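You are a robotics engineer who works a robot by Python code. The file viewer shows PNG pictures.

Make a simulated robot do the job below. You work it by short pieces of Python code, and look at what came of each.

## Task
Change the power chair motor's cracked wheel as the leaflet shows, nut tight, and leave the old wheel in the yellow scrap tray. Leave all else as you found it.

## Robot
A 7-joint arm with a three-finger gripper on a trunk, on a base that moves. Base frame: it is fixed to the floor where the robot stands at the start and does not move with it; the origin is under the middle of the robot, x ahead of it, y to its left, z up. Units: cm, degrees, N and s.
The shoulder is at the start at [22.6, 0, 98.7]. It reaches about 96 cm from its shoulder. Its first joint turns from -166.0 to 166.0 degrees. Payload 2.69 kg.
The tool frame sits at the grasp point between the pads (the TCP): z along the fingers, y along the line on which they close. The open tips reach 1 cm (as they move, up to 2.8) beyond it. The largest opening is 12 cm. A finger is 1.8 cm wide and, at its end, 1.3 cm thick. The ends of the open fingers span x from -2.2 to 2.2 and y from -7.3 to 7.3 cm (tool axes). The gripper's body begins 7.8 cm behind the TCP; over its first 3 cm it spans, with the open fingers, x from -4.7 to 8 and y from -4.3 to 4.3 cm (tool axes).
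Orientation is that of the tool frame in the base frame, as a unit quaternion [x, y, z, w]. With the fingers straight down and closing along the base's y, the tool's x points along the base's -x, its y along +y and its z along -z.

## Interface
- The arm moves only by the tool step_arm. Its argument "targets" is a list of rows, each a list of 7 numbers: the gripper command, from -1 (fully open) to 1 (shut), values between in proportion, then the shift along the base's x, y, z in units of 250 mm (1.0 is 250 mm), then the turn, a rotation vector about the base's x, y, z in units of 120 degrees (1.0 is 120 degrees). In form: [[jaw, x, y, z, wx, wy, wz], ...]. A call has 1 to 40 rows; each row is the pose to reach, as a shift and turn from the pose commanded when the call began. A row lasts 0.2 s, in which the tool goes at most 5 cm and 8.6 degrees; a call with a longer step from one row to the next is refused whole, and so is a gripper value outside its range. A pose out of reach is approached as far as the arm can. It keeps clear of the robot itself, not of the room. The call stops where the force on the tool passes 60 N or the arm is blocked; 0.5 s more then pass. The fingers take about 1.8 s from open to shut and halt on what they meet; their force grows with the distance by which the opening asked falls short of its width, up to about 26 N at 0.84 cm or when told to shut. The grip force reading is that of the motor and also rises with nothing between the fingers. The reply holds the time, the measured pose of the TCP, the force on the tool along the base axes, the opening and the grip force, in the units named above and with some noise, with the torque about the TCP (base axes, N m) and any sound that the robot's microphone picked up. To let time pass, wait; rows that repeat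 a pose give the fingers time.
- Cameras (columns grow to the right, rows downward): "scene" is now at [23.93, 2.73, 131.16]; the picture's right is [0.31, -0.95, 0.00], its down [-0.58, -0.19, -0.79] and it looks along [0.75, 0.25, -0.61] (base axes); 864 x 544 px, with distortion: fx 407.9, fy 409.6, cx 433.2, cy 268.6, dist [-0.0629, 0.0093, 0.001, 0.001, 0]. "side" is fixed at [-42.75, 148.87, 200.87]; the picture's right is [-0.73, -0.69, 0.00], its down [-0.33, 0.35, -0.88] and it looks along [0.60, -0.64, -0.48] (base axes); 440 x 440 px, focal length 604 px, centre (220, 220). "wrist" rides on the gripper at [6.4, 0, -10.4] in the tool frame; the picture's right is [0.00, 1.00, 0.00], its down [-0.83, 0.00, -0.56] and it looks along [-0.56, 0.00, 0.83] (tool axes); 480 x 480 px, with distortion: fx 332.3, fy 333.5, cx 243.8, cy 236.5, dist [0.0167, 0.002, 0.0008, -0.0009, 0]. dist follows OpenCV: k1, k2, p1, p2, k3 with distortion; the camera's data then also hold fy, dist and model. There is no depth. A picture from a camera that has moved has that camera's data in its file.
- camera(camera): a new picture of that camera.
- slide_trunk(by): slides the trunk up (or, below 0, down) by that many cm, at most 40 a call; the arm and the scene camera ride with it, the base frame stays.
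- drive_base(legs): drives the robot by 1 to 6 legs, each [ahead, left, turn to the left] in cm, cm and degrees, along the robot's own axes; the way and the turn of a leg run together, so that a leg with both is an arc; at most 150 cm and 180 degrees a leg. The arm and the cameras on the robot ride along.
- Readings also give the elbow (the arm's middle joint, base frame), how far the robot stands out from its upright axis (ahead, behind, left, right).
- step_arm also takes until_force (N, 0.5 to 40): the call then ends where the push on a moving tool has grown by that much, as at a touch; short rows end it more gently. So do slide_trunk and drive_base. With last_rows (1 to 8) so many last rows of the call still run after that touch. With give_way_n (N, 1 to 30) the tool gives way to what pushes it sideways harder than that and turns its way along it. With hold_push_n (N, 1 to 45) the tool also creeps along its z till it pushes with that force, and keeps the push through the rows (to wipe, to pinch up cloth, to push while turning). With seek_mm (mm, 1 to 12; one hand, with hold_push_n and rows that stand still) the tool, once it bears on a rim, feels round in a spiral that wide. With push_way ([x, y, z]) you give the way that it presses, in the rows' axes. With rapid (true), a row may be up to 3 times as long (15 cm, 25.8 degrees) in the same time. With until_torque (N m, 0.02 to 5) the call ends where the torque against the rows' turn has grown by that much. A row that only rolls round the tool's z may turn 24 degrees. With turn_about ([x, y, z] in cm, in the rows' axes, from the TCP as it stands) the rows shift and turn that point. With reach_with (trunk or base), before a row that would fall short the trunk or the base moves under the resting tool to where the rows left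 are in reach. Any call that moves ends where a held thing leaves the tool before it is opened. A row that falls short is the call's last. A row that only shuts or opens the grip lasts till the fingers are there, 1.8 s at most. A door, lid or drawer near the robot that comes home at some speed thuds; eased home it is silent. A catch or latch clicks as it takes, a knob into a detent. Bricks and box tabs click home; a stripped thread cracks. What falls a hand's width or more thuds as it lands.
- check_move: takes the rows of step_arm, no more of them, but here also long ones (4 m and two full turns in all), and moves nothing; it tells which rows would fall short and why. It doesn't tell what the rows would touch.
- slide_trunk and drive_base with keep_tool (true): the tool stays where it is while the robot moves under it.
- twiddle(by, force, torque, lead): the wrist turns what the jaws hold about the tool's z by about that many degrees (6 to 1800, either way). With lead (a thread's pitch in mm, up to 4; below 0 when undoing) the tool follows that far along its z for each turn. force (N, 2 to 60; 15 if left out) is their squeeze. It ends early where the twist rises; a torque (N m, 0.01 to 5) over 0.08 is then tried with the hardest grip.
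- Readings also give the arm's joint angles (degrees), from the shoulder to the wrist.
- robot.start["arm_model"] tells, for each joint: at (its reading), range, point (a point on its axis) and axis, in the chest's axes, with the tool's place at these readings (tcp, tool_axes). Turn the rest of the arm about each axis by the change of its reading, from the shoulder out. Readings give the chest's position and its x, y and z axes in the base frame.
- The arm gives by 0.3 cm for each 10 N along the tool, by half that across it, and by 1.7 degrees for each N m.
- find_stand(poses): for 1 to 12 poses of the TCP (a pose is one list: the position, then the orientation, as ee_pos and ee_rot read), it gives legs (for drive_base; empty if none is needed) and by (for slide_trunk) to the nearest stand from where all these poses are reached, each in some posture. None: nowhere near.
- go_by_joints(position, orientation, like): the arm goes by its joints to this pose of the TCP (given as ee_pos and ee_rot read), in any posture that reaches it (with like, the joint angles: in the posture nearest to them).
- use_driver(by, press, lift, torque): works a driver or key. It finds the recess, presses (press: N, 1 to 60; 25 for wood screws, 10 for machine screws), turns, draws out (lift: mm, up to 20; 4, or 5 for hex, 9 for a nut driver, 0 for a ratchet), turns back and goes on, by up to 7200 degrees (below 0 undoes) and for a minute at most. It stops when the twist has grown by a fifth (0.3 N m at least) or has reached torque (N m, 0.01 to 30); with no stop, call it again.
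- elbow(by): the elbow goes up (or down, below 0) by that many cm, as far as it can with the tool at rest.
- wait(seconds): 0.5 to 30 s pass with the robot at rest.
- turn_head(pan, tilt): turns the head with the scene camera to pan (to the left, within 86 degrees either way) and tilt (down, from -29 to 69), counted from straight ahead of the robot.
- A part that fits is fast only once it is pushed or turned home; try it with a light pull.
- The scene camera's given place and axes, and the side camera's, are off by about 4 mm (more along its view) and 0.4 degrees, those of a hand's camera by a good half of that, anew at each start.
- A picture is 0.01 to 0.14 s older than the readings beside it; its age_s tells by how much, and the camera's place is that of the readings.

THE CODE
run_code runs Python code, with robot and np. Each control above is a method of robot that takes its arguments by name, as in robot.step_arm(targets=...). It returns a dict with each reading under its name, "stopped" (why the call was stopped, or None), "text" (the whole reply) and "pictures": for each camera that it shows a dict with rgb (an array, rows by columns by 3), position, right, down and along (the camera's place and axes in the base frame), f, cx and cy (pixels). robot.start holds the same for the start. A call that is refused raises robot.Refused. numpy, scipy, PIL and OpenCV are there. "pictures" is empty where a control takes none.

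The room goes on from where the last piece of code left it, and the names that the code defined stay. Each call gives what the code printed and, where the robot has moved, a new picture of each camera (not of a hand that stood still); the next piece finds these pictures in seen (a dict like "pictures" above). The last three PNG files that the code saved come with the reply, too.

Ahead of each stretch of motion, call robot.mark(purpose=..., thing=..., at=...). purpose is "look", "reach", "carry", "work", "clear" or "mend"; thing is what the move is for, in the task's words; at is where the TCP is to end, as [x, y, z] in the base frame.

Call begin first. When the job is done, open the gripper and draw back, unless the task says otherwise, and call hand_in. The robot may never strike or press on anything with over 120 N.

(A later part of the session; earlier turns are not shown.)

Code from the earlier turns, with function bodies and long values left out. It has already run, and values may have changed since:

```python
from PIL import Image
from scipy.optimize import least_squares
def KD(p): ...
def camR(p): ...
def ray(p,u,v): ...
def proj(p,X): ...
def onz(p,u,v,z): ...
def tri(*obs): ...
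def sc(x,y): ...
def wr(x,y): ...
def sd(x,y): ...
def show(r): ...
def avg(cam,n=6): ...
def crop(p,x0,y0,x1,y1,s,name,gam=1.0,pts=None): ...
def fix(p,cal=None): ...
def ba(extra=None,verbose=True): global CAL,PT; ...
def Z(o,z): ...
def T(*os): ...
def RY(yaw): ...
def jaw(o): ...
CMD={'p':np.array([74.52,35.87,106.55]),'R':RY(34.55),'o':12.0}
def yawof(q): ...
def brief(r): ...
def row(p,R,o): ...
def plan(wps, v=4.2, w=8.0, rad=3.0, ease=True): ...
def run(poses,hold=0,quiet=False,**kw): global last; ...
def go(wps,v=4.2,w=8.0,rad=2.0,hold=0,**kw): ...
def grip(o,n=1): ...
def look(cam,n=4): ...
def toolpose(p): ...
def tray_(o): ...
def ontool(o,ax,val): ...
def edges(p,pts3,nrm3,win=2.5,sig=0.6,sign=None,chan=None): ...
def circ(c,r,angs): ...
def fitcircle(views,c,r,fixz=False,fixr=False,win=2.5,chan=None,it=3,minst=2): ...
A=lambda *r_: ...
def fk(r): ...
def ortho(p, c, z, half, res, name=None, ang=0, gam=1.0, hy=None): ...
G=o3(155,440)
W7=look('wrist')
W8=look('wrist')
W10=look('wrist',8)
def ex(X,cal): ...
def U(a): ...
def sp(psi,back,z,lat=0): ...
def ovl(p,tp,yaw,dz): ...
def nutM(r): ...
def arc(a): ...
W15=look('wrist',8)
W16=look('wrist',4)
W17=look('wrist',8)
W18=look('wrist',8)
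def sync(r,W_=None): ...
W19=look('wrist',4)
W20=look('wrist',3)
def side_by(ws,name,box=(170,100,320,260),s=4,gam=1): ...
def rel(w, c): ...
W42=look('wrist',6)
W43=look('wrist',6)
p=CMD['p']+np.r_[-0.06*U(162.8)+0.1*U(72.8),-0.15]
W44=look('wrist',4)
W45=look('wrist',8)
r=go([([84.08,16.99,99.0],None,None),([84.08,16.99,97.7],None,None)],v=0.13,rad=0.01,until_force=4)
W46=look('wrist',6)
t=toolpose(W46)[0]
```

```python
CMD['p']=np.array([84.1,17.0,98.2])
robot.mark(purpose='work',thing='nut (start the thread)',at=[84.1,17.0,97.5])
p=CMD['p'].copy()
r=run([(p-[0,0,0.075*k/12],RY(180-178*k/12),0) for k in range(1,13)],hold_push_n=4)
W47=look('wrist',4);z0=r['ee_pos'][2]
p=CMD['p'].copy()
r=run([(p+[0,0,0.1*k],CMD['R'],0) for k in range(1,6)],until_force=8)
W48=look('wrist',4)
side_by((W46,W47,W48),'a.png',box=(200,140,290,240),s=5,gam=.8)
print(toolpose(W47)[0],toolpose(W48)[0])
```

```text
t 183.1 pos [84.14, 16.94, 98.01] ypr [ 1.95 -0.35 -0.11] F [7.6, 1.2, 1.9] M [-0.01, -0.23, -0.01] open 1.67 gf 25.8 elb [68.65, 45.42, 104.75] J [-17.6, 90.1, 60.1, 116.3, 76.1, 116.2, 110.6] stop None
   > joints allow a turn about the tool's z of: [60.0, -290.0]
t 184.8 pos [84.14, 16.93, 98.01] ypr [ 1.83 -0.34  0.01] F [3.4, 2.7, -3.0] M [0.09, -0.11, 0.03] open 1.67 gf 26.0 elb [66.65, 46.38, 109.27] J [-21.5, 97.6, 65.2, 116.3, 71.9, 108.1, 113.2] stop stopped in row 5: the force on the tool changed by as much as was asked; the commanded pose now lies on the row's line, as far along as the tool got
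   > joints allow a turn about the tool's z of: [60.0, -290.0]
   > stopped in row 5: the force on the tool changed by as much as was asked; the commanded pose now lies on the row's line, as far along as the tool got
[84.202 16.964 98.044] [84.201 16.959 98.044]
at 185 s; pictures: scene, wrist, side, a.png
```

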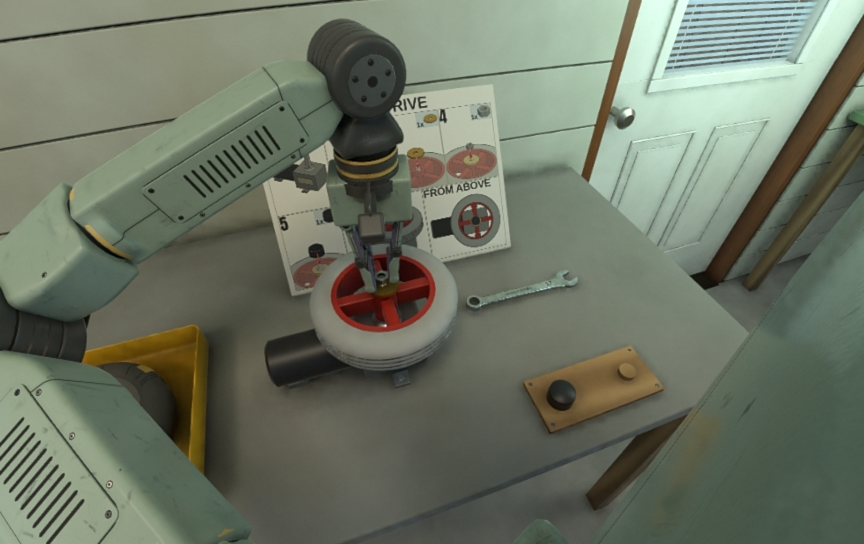

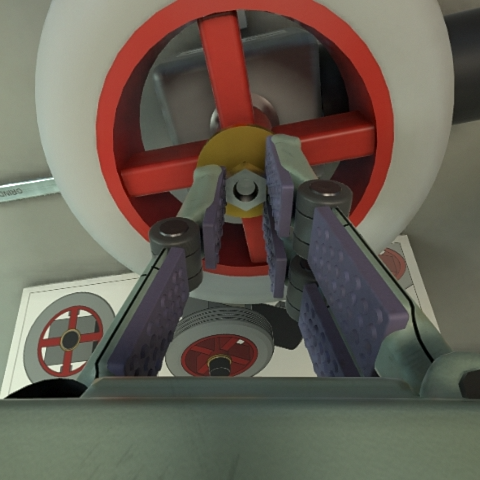

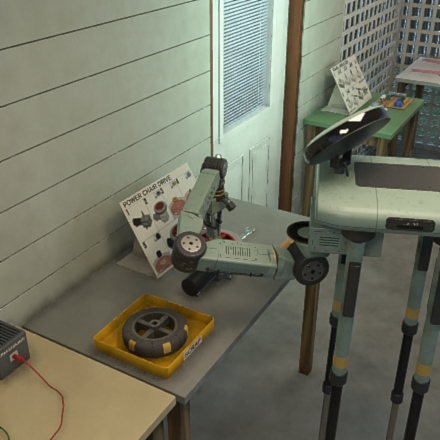

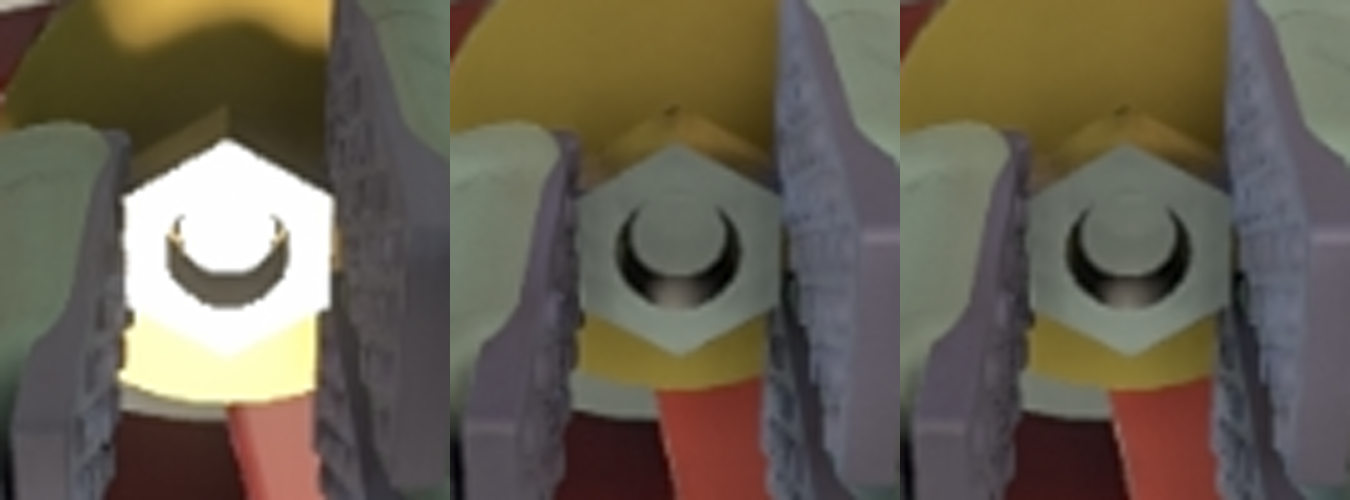

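```python
robot.mark(purpose='work',thing='nut (run down)',at=[84.15,16.95,97.5])
r=robot.twiddle(by=1500,lead=1.5,force=15);brief(r);last=r
W49=look('wrist',8);S49=look('scene',6)
side_by((W16,W48,W49),'a.png',box=(200,140,290,240),s=5,gam=.8)
t=toolpose(W49)[0];print(t,fk(r))
o1=ortho(W49,[84.2,16.9],95.4,2.5,0.005,'b.png',0,1)
```

```text
t 241.2 pos [84.14, 16.81, 97.55] ypr [99.49  0.03 -0.57] F [-0.4, 0.0, 0.4] M [0.01, 0.02, -0.03] open 2.64 gf 0.0 elb [63.63, 46.35, 116.26] J [-26.5, 109.8, 73.0, 116.5, 64.4, 95.0, 20.7] stop it turns too hard, or the strokes slip, at about 0.34 N m
   > mean force: [-0.13, -0.19, 0.16]
   > fingers rolled: 1282.0
   > strokes: 10
   > stopped: it turns too hard, or the strokes slip, at about 0.34 N m
[84.15  16.9   97.518] (array([84.198, 16.869, 97.659]), array([99.494,  0.005, -0.538]))
at 241 s; pictures: scene, wrist, side, a.png, b.png
```

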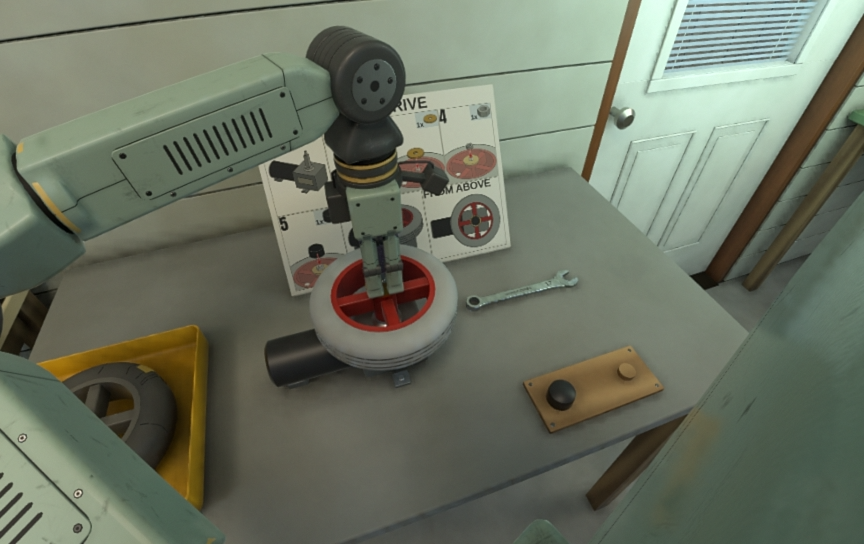

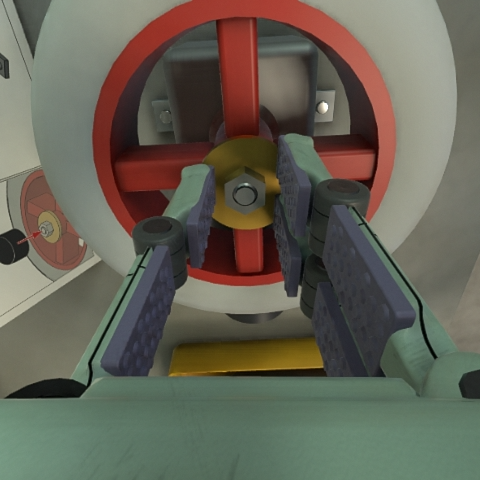

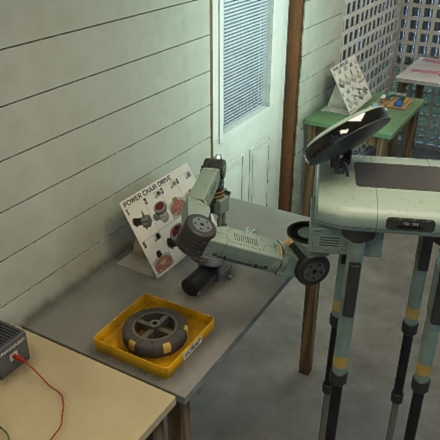

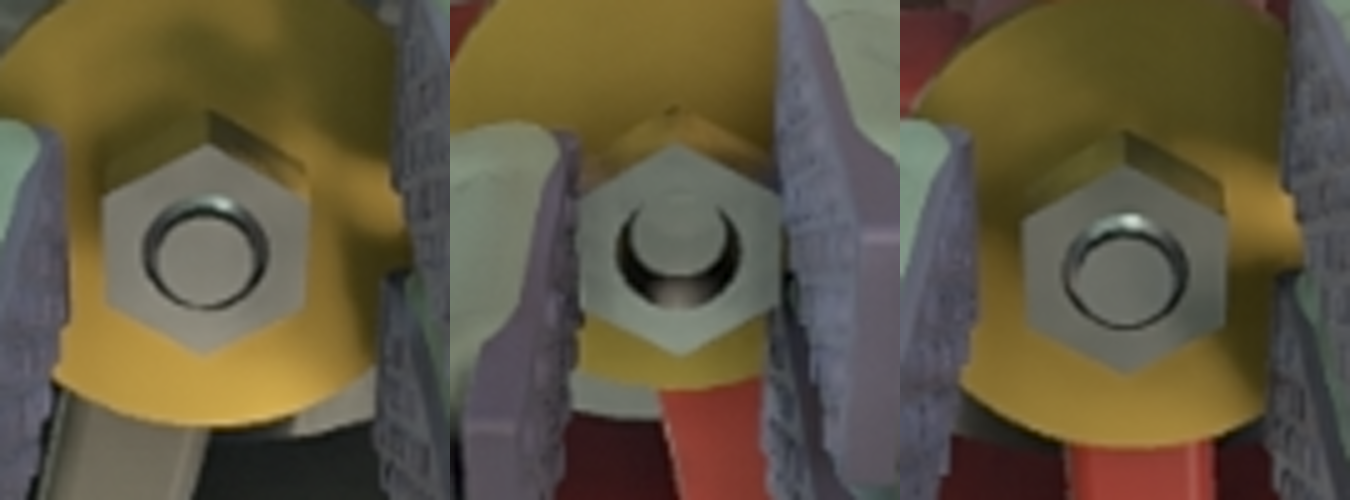

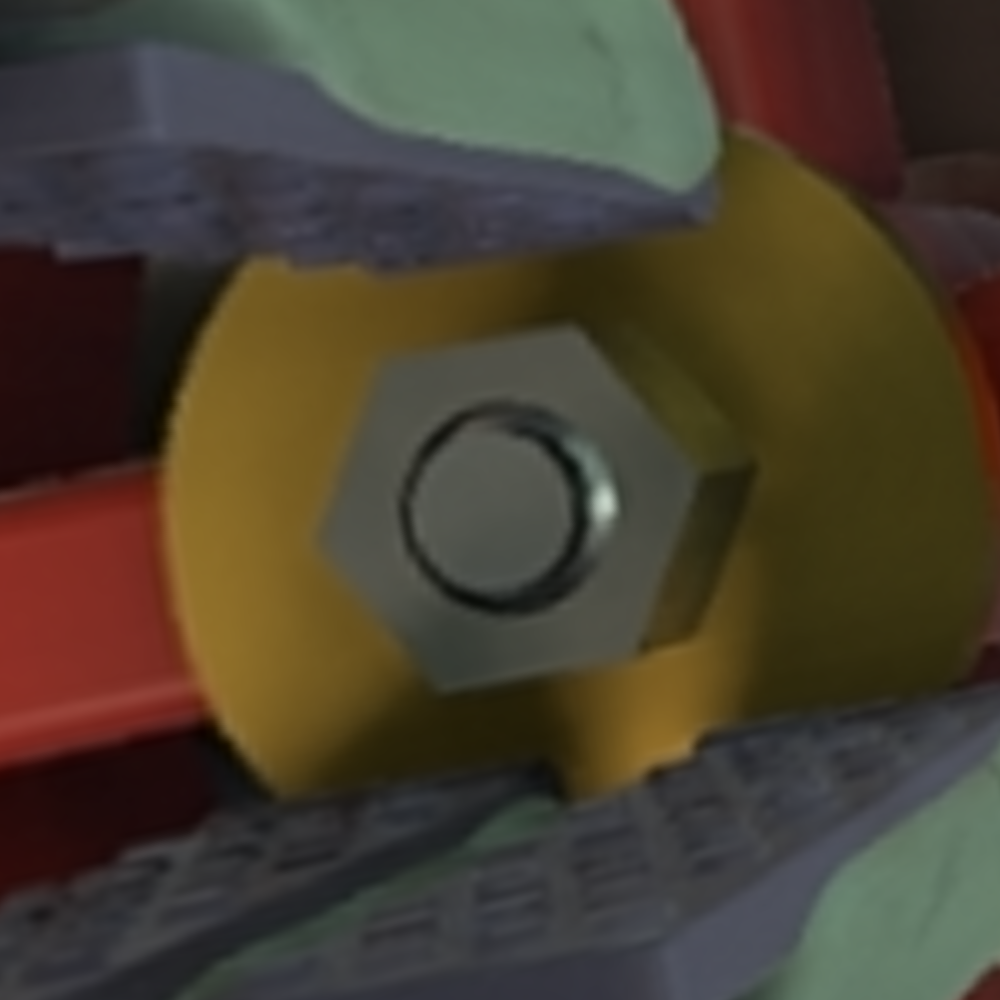

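```python
sync(last);CMD['p']=np.array([84.16,16.87,97.57]);CMD['o']=2.64
robot.mark(purpose='reach',thing='spanner',at=[G[0],G[1],82.85])
r=go([([84.16,16.87,100.6],None,3.0),([91.5,-0.5,99.5],102,3.2),([G[0],G[1],92],102,3.2),([G[0],G[1],83.6],102,3.0)],rad=2.5)
r=go([([G[0],G[1],82.3],None,None)],v=0.2,rad=0.01,until_force=2.5)
CMD['p']=np.array([G[0],G[1],r['ee_pos'][2]])
W50=look('wrist',4)
side_by((W7,W50),'a.png',box=(150,0,340,380),s=3)
print(toolpose(W50)[0],toolpose(W7)[0],fk(r))
```

```text
t 244.0 pos [92.71, -3.9, 83.54] ypr [101.86  -0.09  -0.07] F [0.3, 0.6, -0.7] M [-0.03, 0.03, 0.0] open 3.03 gf 0.1 elb [78.06, 29.14, 110.51] J [11.6, 102.6, 95.6, 95.6, 77.8, 83.3, 6.8] stop None
   > joints allow a turn about the tool's z of: [160.0, -180.0]
t 245.6 pos [92.58, -3.8, 82.9] ypr [101.86  -0.09  -0.07] F [-0.4, -0.4, 0.7] M [0.0, -0.01, -0.01] open 3.03 gf 0.1 elb [77.94, 29.03, 110.08] J [11.5, 102.1, 96.1, 95.9, 78.4, 82.7, 6.6] stop stopped in row 6: the force on the tool changed by as much as was asked; the commanded pose now lies on the row's line, as far along as the tool got
   > joints allow a turn about the tool's z of: [160.0, -180.0]
   > stopped in row 6: the force on the tool changed by as much as was asked; the commanded pose now lies on the row's line, as far along as the tool got
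[92.669 -3.816 82.918] [92.678 -4.017 82.872] (array([92.668, -3.768, 82.955]), array([101.819,   0.052,  -0.157]))
at 246 s; pictures: scene, wrist, side, a.png
```

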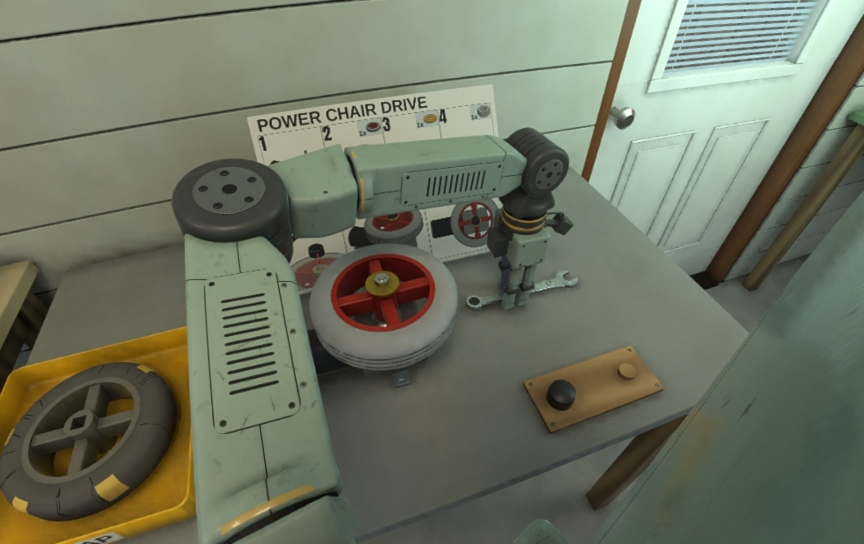

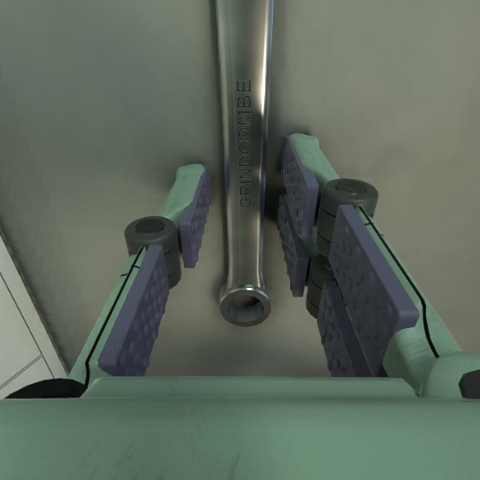

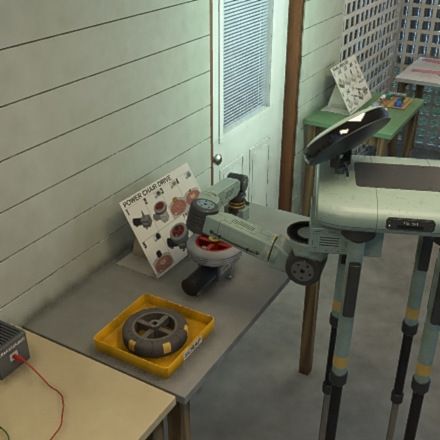

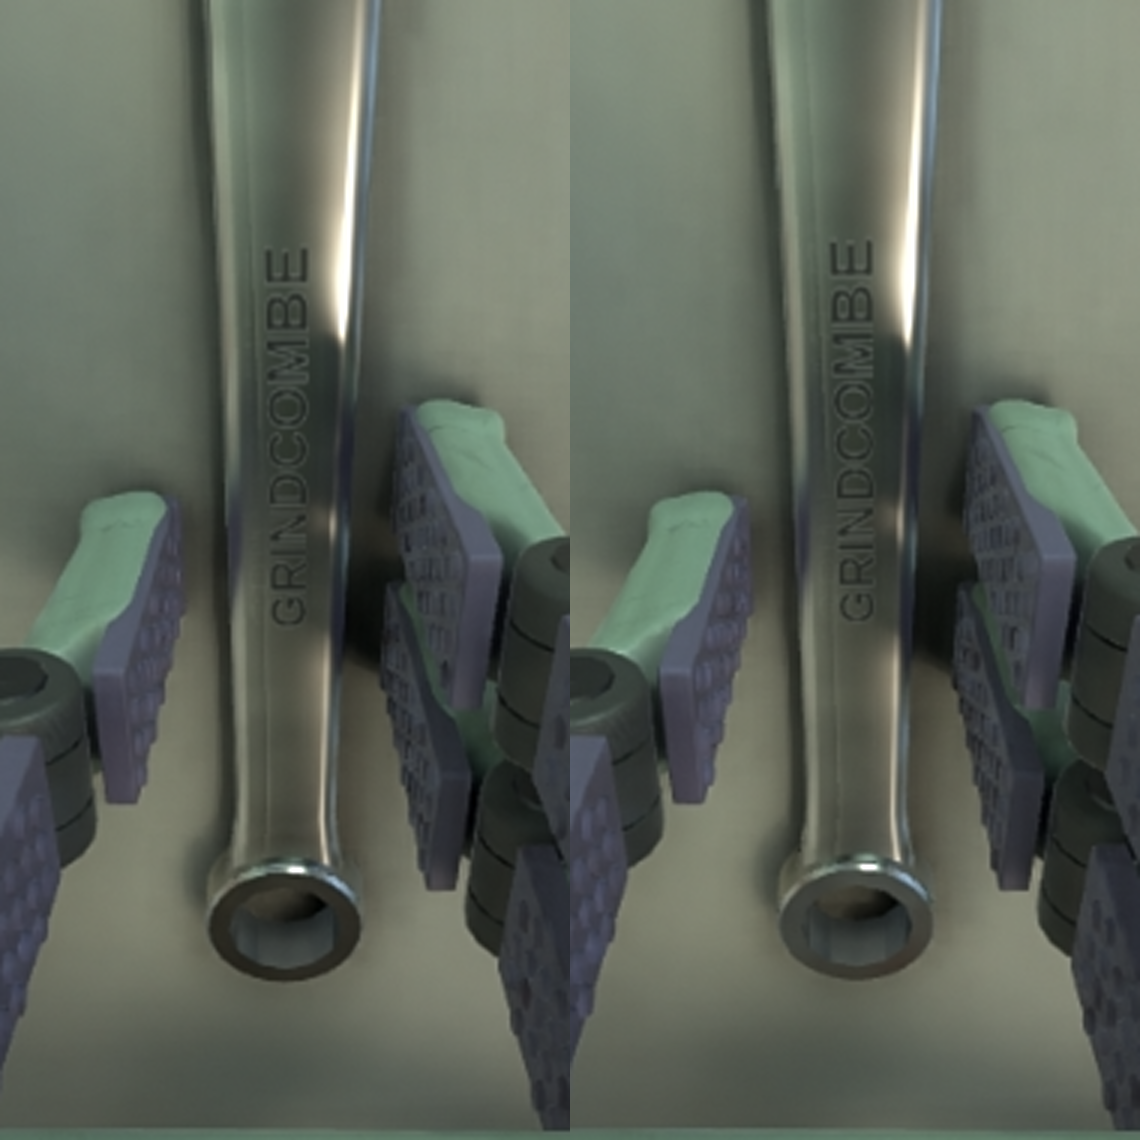

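```python
r=grip(0); assert 1.5<r['opening']<2.0
AX=np.array([84.18,16.92])
def sp2(psi,back,z,lat=0): return np.r_[AX+12.3*U(psi+2.7)+back*U(psi+15)+lat*U(psi-75),z]
robot.mark(purpose='carry',thing='spanner',at=list(sp2(84.6,0,97.58)))
r=go([([G[0],G[1],90],None,None),([92,-1,100.6],99,None),(sp2(84.6,2.6,100.6),84.6,None),(sp2(84.6,2.3,97.6),84.6,None)],v=3.6,rad=2)
W51=look('wrist',4);S51=look('scene',10)
o1=ortho(S51,AX+1.5*U(99.6),95.4,3.5,0.008,'b.png',99.6,1,4.5)
side_by((W8,W51),'a.png',box=(180,0,310,380),s=3)
print(CMD['p'],toolpose(W51)[0],fk(r))
```

```text
t 246.6 pos [92.58, -3.8, 82.89] ypr [102.34  -0.02  -0.16] F [-0.4, 0.3, 0.3] M [-0.01, 0.04, -0.08] open 1.76 gf 25.2 elb [77.94, 29.03, 110.08] J [11.5, 102.2, 96.1, 95.9, 78.4, 82.7, 6.2] stop None
   > mean force: [0.09, -0.2, 0.01]
   > joints allow a turn about the tool's z of: [160.0, -180.0]
t 250.6 pos [84.37, 31.49, 97.53] ypr [84.89 -0.01  0.16] F [0.5, 0.3, -1.1] M [0.06, -0.04, 0.0] open 1.76 gf 26.3 elb [55.42, 51.39, 113.01] J [-42.5, 104.8, 71.6, 112.4, 69.1, 100.6, 55.2] stop None
   > joints allow a turn about the tool's z of: [120.0, -230.0]
[84.376 31.474 97.6  ] [84.451 31.338 97.575] (array([84.453, 31.561, 97.702]), array([84.964, -0.109,  0.043]))
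at 251 s; pictures: scene, wrist, side, b.png, a.png
```

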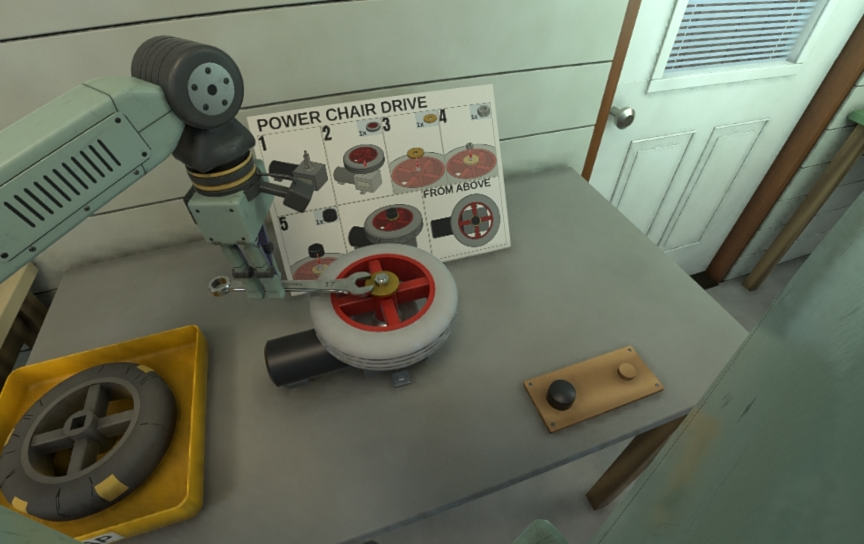

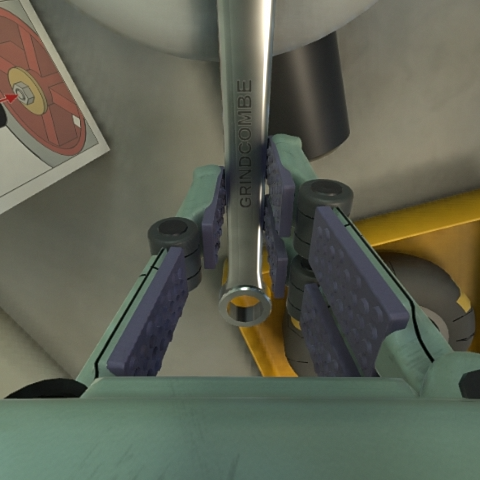

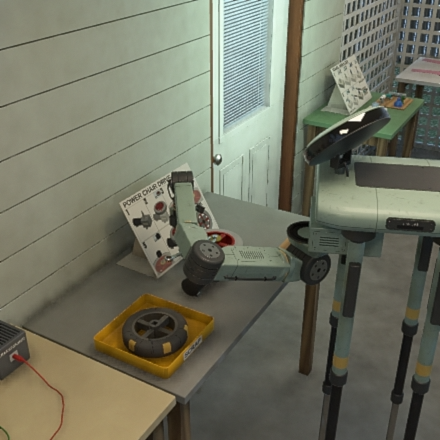

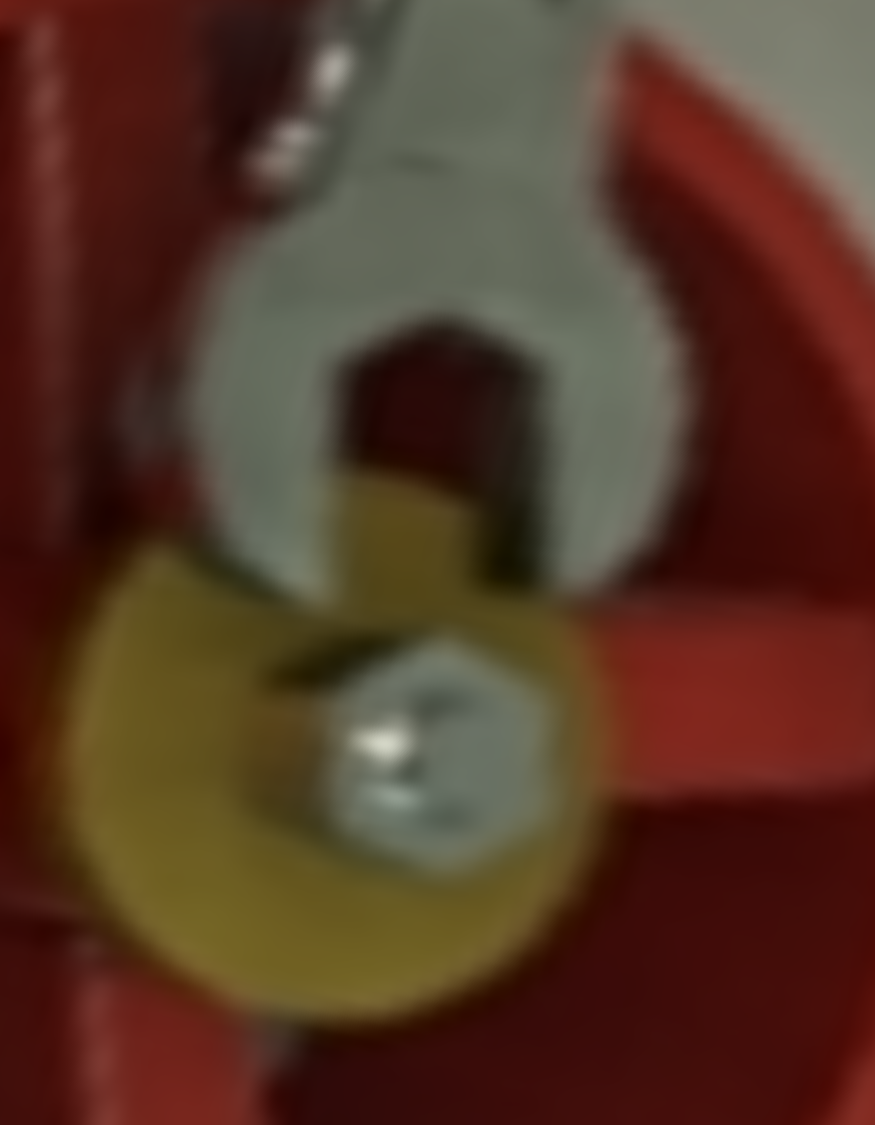

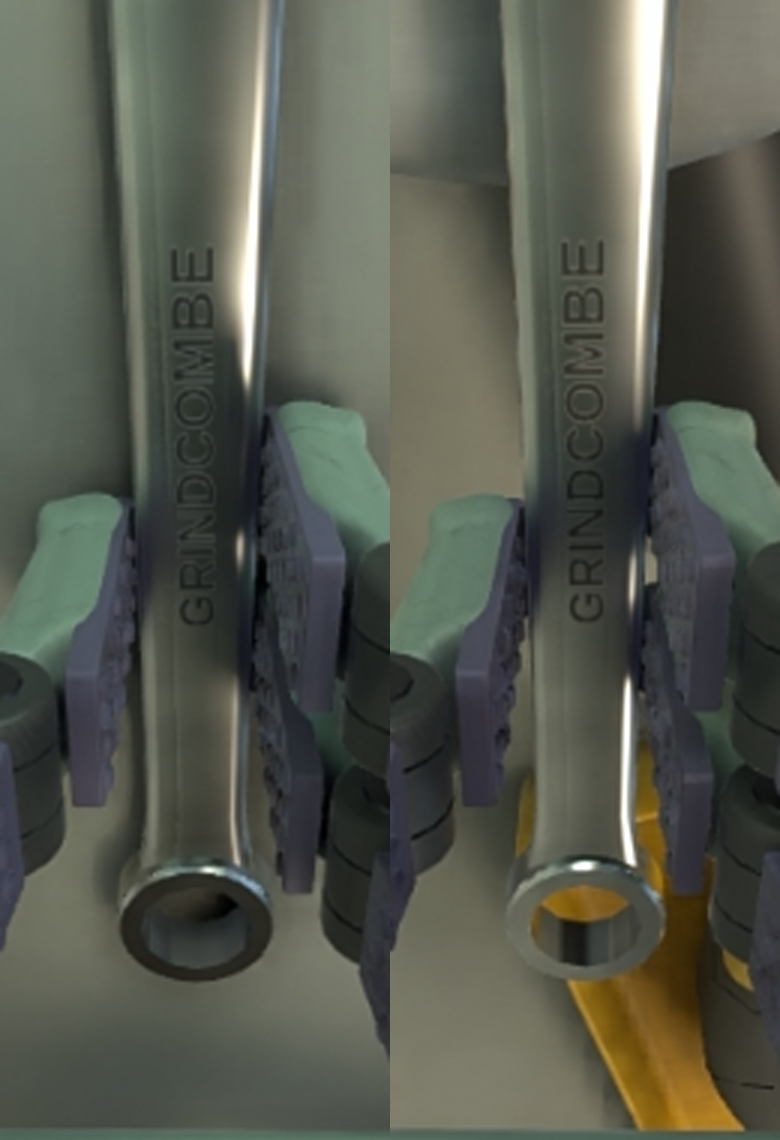

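```python
robot.mark(purpose='work',thing='nut (tighten with the spanner)',at=list(sp2(60,0,97.58)))
r=go([(sp2(84.6,-0.4,97.58),84.5,None)],v=0.25,rad=0.01,until_force=6)
back=(np.array(r['ee_pos'][:2])-sp2(84.6,0,0)[:2])@U(99.6);print('back',back)
S52=look('scene',6)
o1=ortho(S52,AX,95.4,3,0.01,None,99.6,1)
assert back<0.25
CMD['p']=sp2(84.6,back,97.58)
P0=sp2(84.6,back-0.06,97.58);Y0=84.5;a=0
def tight(n,step,**kw):
    global a
    r=run([arc(a-step*k) for k in range(1,n+1)],quiet=True,**kw)
    if r['stopped']:
        d=np.array(r['ee_pos'][:2])-AX;d0=P0[:2]-AX
        a=np.degrees(np.arctan2(d[1],d[0])-np.arctan2(d0[1],d0[0])); CMD['p'],CMD['R'],_=arc(a)
    else: a-=step*n
    print('a',round(a,1),yawof(r['ee_rot']).round(1),r['ee_pos'],'M',round(nutM(r),2),r['wrist_force'],r['torque'],r['opening'],r['stopped'],[l for l in r['text'].split('\n') if 'heard' in l])
    return r
r=tight(36,1.0,until_force=10)
W53=look('wrist',4);S53=look('scene',8)
o2=ortho(S53,AX,95.4,3,0.01,None,99.6,1)
Image.fromarray(np.hstack([o1.im,o2.im])).save('b.png')
side_by((W51,W53),'a.png',box=(180,0,310,380),s=3)
```

```text
t 253.1 pos [84.82, 28.99, 97.57] ypr [84.57 -0.09  0.24] F [1.4, 5.6, -0.4] M [0.11, 0.01, 0.03] open 1.76 gf 25.4 elb [56.78, 50.68, 113.87] J [-39.6, 105.7, 71.9, 113.0, 68.4, 99.9, 52.0] stop None
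   > joints allow a turn about the tool's z of: [120.0, -230.0]
back -0.22342039601105484
a -36.0 [48.9  0.2  0.2] [91.75, 26.46, 97.57] M 0.96 [-3.5, 5.9, -2.0] [0.09, -0.01, 0.18] 1.76 None []
at 261 s; pictures: scene, wrist, side, b.png, a.png
```

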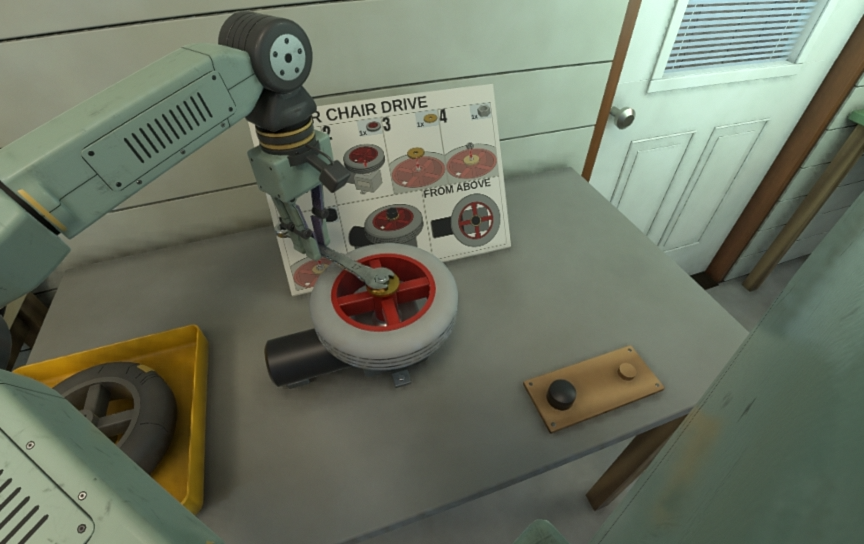

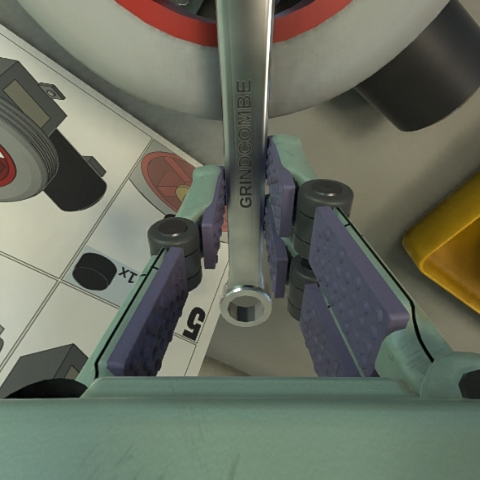

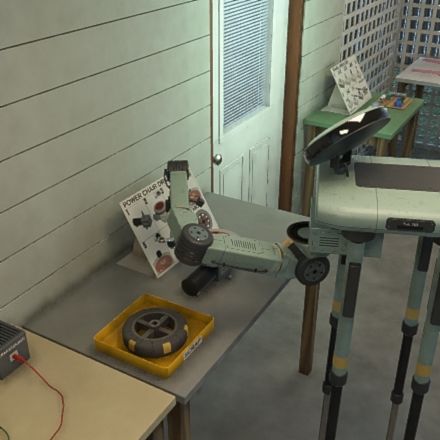

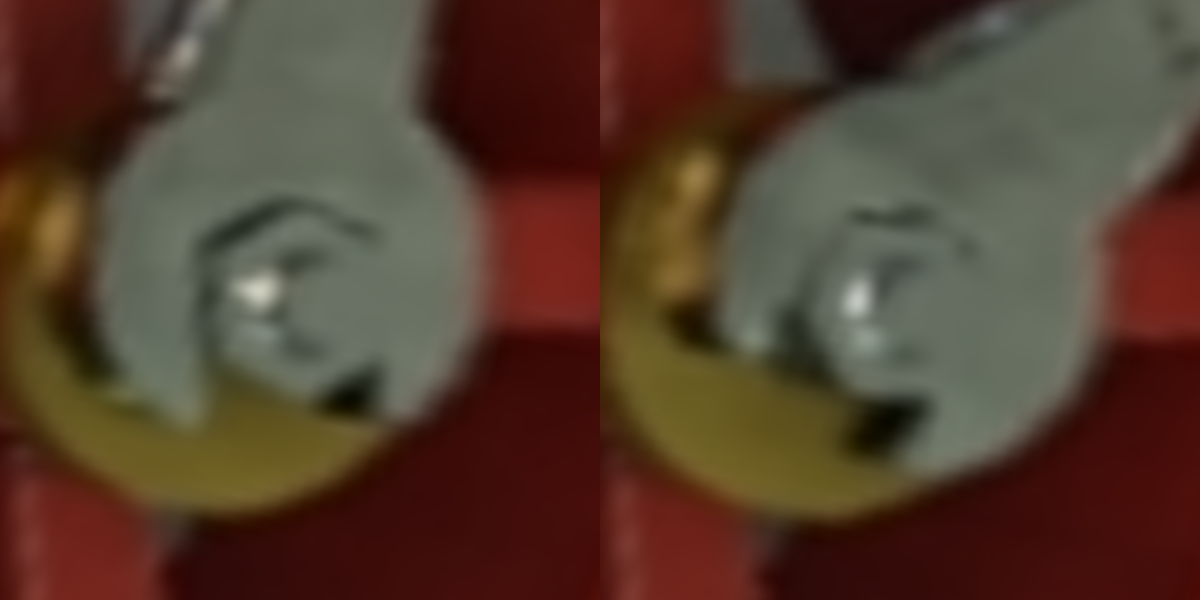

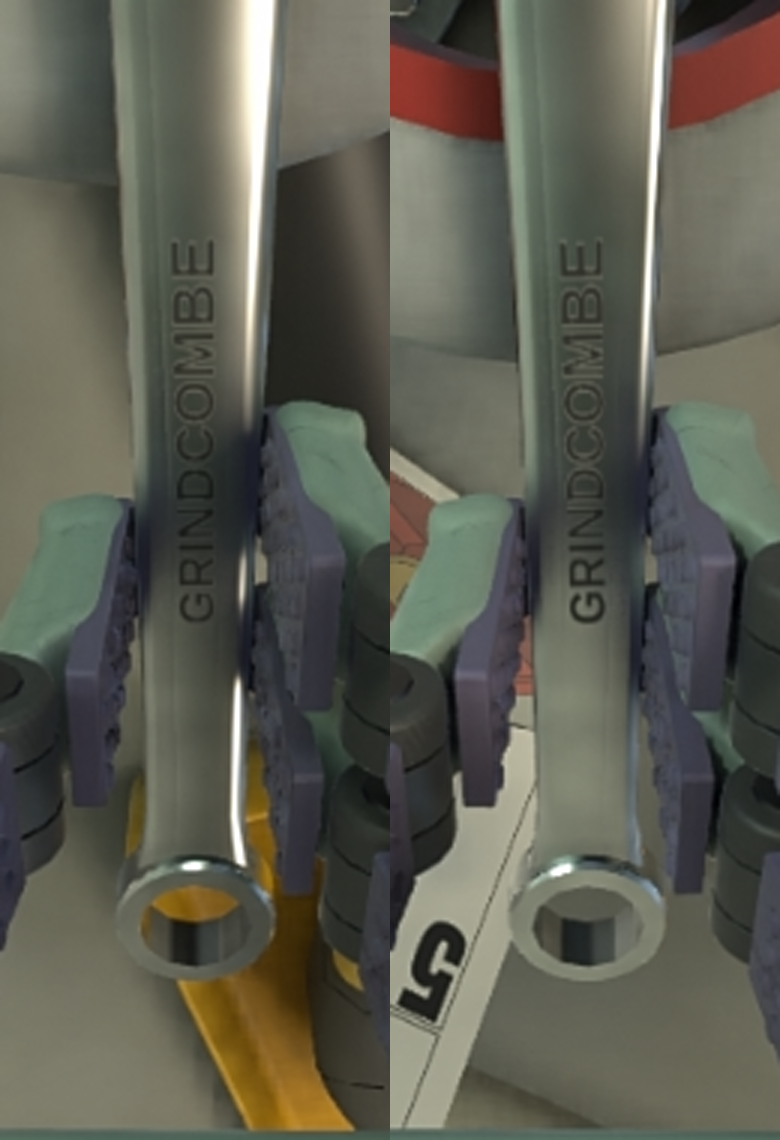

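```python
Ms=[0.96]
for i in range(3):
    r=tight(6,1.7,until_force=7); Ms.append(nutM(r))
    if r['stopped'] or 'heard' in r['text'] or Ms[-1]<Ms[-2]-0.1 or Ms[-1]>2.1: break
W54=look('wrist',4);S54=look('scene',8)
o2=ortho(S54,AX,95.4,3,0.01,'b.png',99.6,1)
side_by((W51,W54),'a.png',box=(180,0,310,380),s=3)
print(r['text'])
```

```text
a -46.2 [39.2  0.2  0.2] [93.16, 25.04, 97.61] M 0.94 [-1.6, 6.9, -0.5] [0.28, 0.12, 0.19] 1.76 None []
a -56.4 [29.2  0.2  0.2] [94.41, 23.21, 97.53] M 1.36 [-3.3, 8.3, -2.4] [0.3, 0.17, 0.3] 1.76 None []
a -66.6 [19.1  0.3  0.2] [95.46, 21.37, 97.48] M 1.5 [-4.8, 8.6, -0.2] [0.15, 0.23, 0.32] 1.76 None []
clock: 265.4
ee_pos: [95.46, 21.37, 97.48]
ee_rot: [-0.166, 0.986, 0.002, -0.002]
wrist_force: [-4.8, 8.6, -0.2]
torque: [0.15, 0.23, 0.32]
opening: 1.76
grip_force: 26.0
joint angles: [-17.1, 104.5, 76.7, 93.3, 74.4, 102.4, 115.9]
elbow: [68.56, 43.68, 112.8]
joints allow a turn about the tool's z of: [50.0, -290.0]
trunk travel left (down, up): [-60.7, 0.6]
robot x, y, heading: [25.43, 6.04, 34.6]
stands out: [71.4, 30.6, 30.6, 31.5]
chest position: [35.91, 13.0, 103.01]
chest axes: [[0.8247, 0.5655, -0.0001], [-0.5655, 0.8247, -0.0007], [-0.0004, 0.0007, 1.0]]
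head pan, tilt: [-39.9, 44.9]
at 265 s; pictures: scene, wrist, side, b.png, a.png
```

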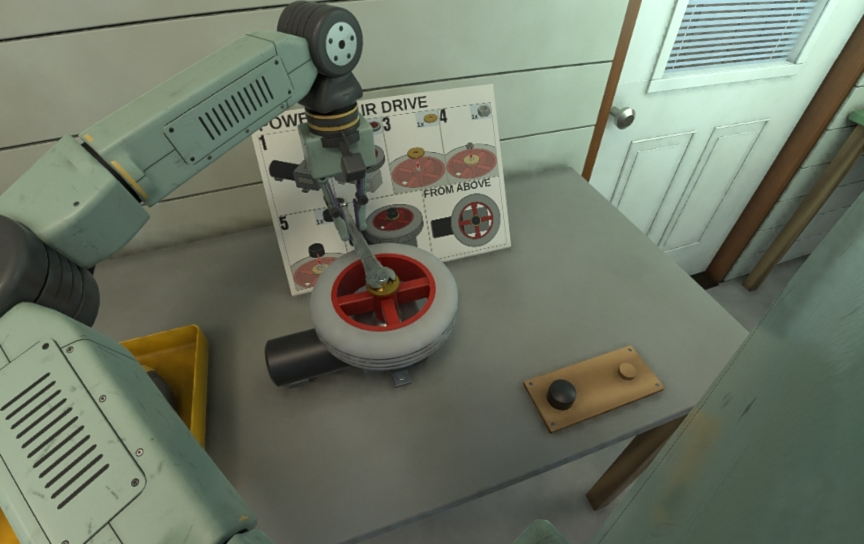

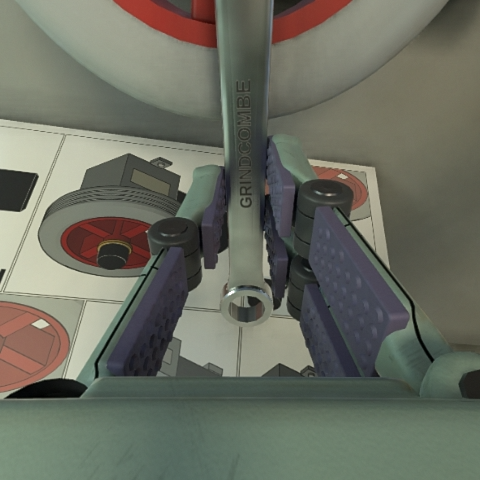

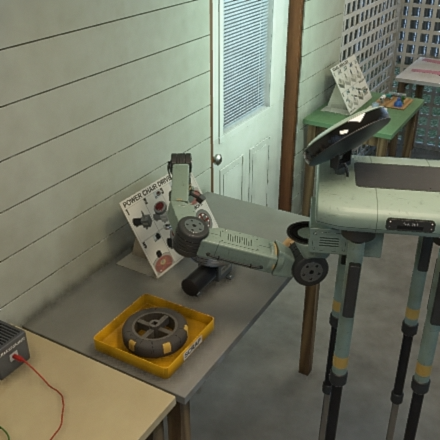

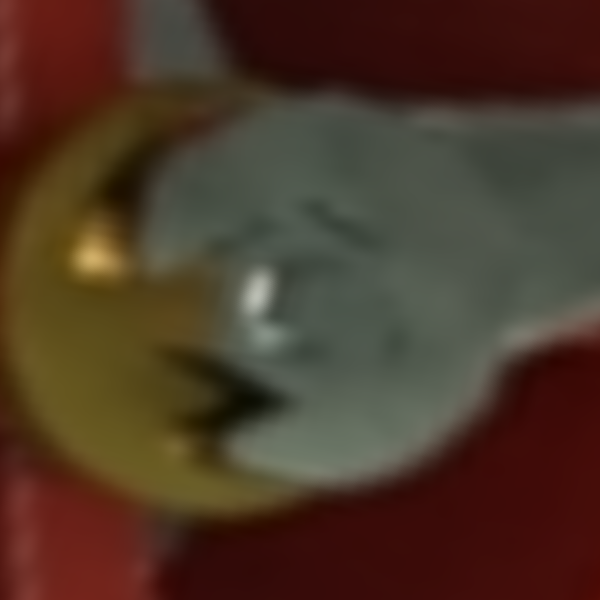

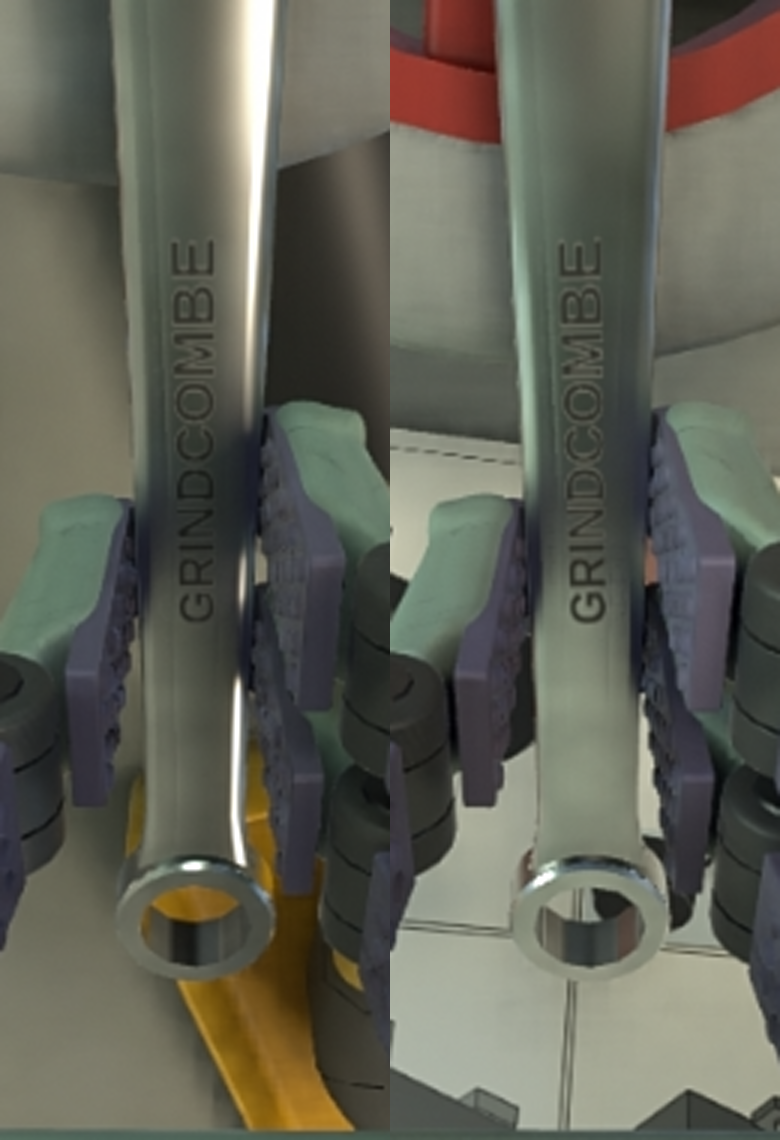

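```python
def fithex(w,c,z,ang,it=4):
    x=np.r_[c,ang,0.85]
    q=fix(w)
    for _ in range(it):
        PP=[];NN=[];KK=[]
        for k in range(6):
            n=U(x[2]+30+60*k);t=U(x[2]+120+60*k)
            for s in np.linspace(-.33,.33,12): PP.append(np.r_[x[:2]+n*x[3]+s*t,z]);NN.append(np.r_[n,0]);KK.append(k)
        e,st=edges(w,np.array(PP),np.array(NN),win=3,chan=[0,0,-1]);KK=np.array(KK)[st>2]
        X=np.array([onz(q,*u,z)[:2] for u in e[st>2]])
        s=least_squares(lambda x:np.sum((X-x[:2])*U(x[2]+30+60*KK).T,1)-x[3],x,loss='soft_l1',f_scale=0.01);x=s.x
    return x
ims=[]
for nm,w,ang,c in [('W10',W10,14,[84.1,16.9]),('W15',W15,55.9,[84.06,16.85]),('W16',W16,55.9,[84.1,16.85]),('W49',W49,39.6,[84.16,16.86])]:
    h=fithex(w,c,95.42,ang); cam=fix(w)['position']; d=h[:2]-cam[:2]; az=np.degrees(np.arctan2(d[1],d[0])); sl=np.linalg.norm(d)/(cam[2]-95.42)
    s,_,n=fitcircle([(w,A((az+70,az+290)))],np.r_[h[:2]+0.07*U(az),95.42],0.41,fixz=True,fixr=True,win=1.5,it=5,chan=[-1,-1,-1])
    print(nm,h,'protrusion',((s[:2]-h[:2])@U(az))/sl,'lat',(s[:2]-h[:2])@U(az+90),sl,n)
    ims.append(ortho(w,h[:2],95.42,1.1,0.006,None,az,0.8).im)
Image.fromarray(np.hstack(ims)).save('a.png')
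```

```text
W10 [84.065 16.934 13.125  0.863] protrusion 0.15789401127564207 lat -0.0007036603638864463 0.7678554688631907 55
W15 [84.092 16.858 54.698  0.874] protrusion 0.12517783256467585 lat 0.00240499337450376 0.43950892176073036 55
W16 [84.203 16.766 54.84   0.859] protrusion 0.13605802961106747 lat 7.413493655276642e-05 0.4935259221381245 55
W49 [84.159 16.862 39.56   0.856] protrusion 0.1713795046169949 lat -0.002887384303372691 0.4959433025639375 55
at 265 s; pictures: a.png
```

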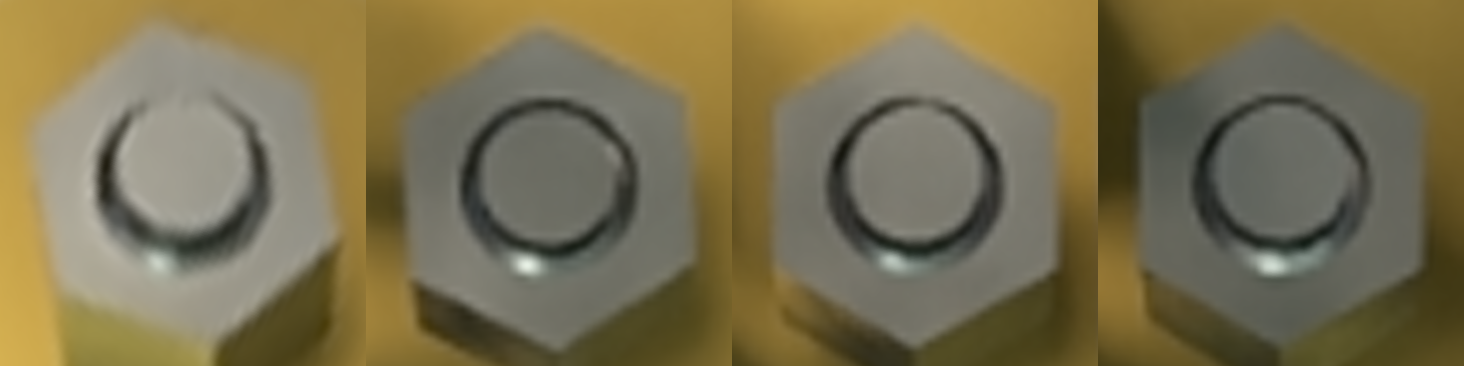

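```python
r=tight(14,1.7,until_force=9)
W55=look('wrist',4);S55=look('scene',8)
o2=ortho(S55,AX,95.4,3,0.01,'b.png',10,1)
print(r['text'])
```

```text
a -90.4 [-4.6  0.2  0.9] [96.22, 16.46, 97.58] M 2.09 [-1.6, 12.4, -2.0] [0.35, 0.14, 0.6] 1.76 None []
clock: 268.7
ee_pos: [96.22, 16.46, 97.58]
ee_rot: [0.04, 0.999, 0.008, -0.002]
wrist_force: [-1.6, 12.4, -2.0]
torque: [0.35, 0.14, 0.6]
opening: 1.76
grip_force: 26.1
joint angles: [-10.9, 106.6, 79.1, 91.5, 73.3, 100.8, 135.5]
elbow: [70.85, 40.63, 114.21]
joints allow a turn about the tool's z of: [30.0, -310.0]
trunk travel left (down, up): [-60.7, 0.6]
robot x, y, heading: [25.43, 6.04, 34.6]
stands out: [69.0, 30.6, 30.6, 36.3]
chest position: [35.94, 13.02, 103.05]
chest axes: [[0.8248, 0.5655, -0.0005], [-0.5655, 0.8248, -0.0008], [0.0, 0.001, 1.0]]
head pan, tilt: [-39.9, 44.9]
at 269 s; pictures: scene, wrist, side, b.png
```

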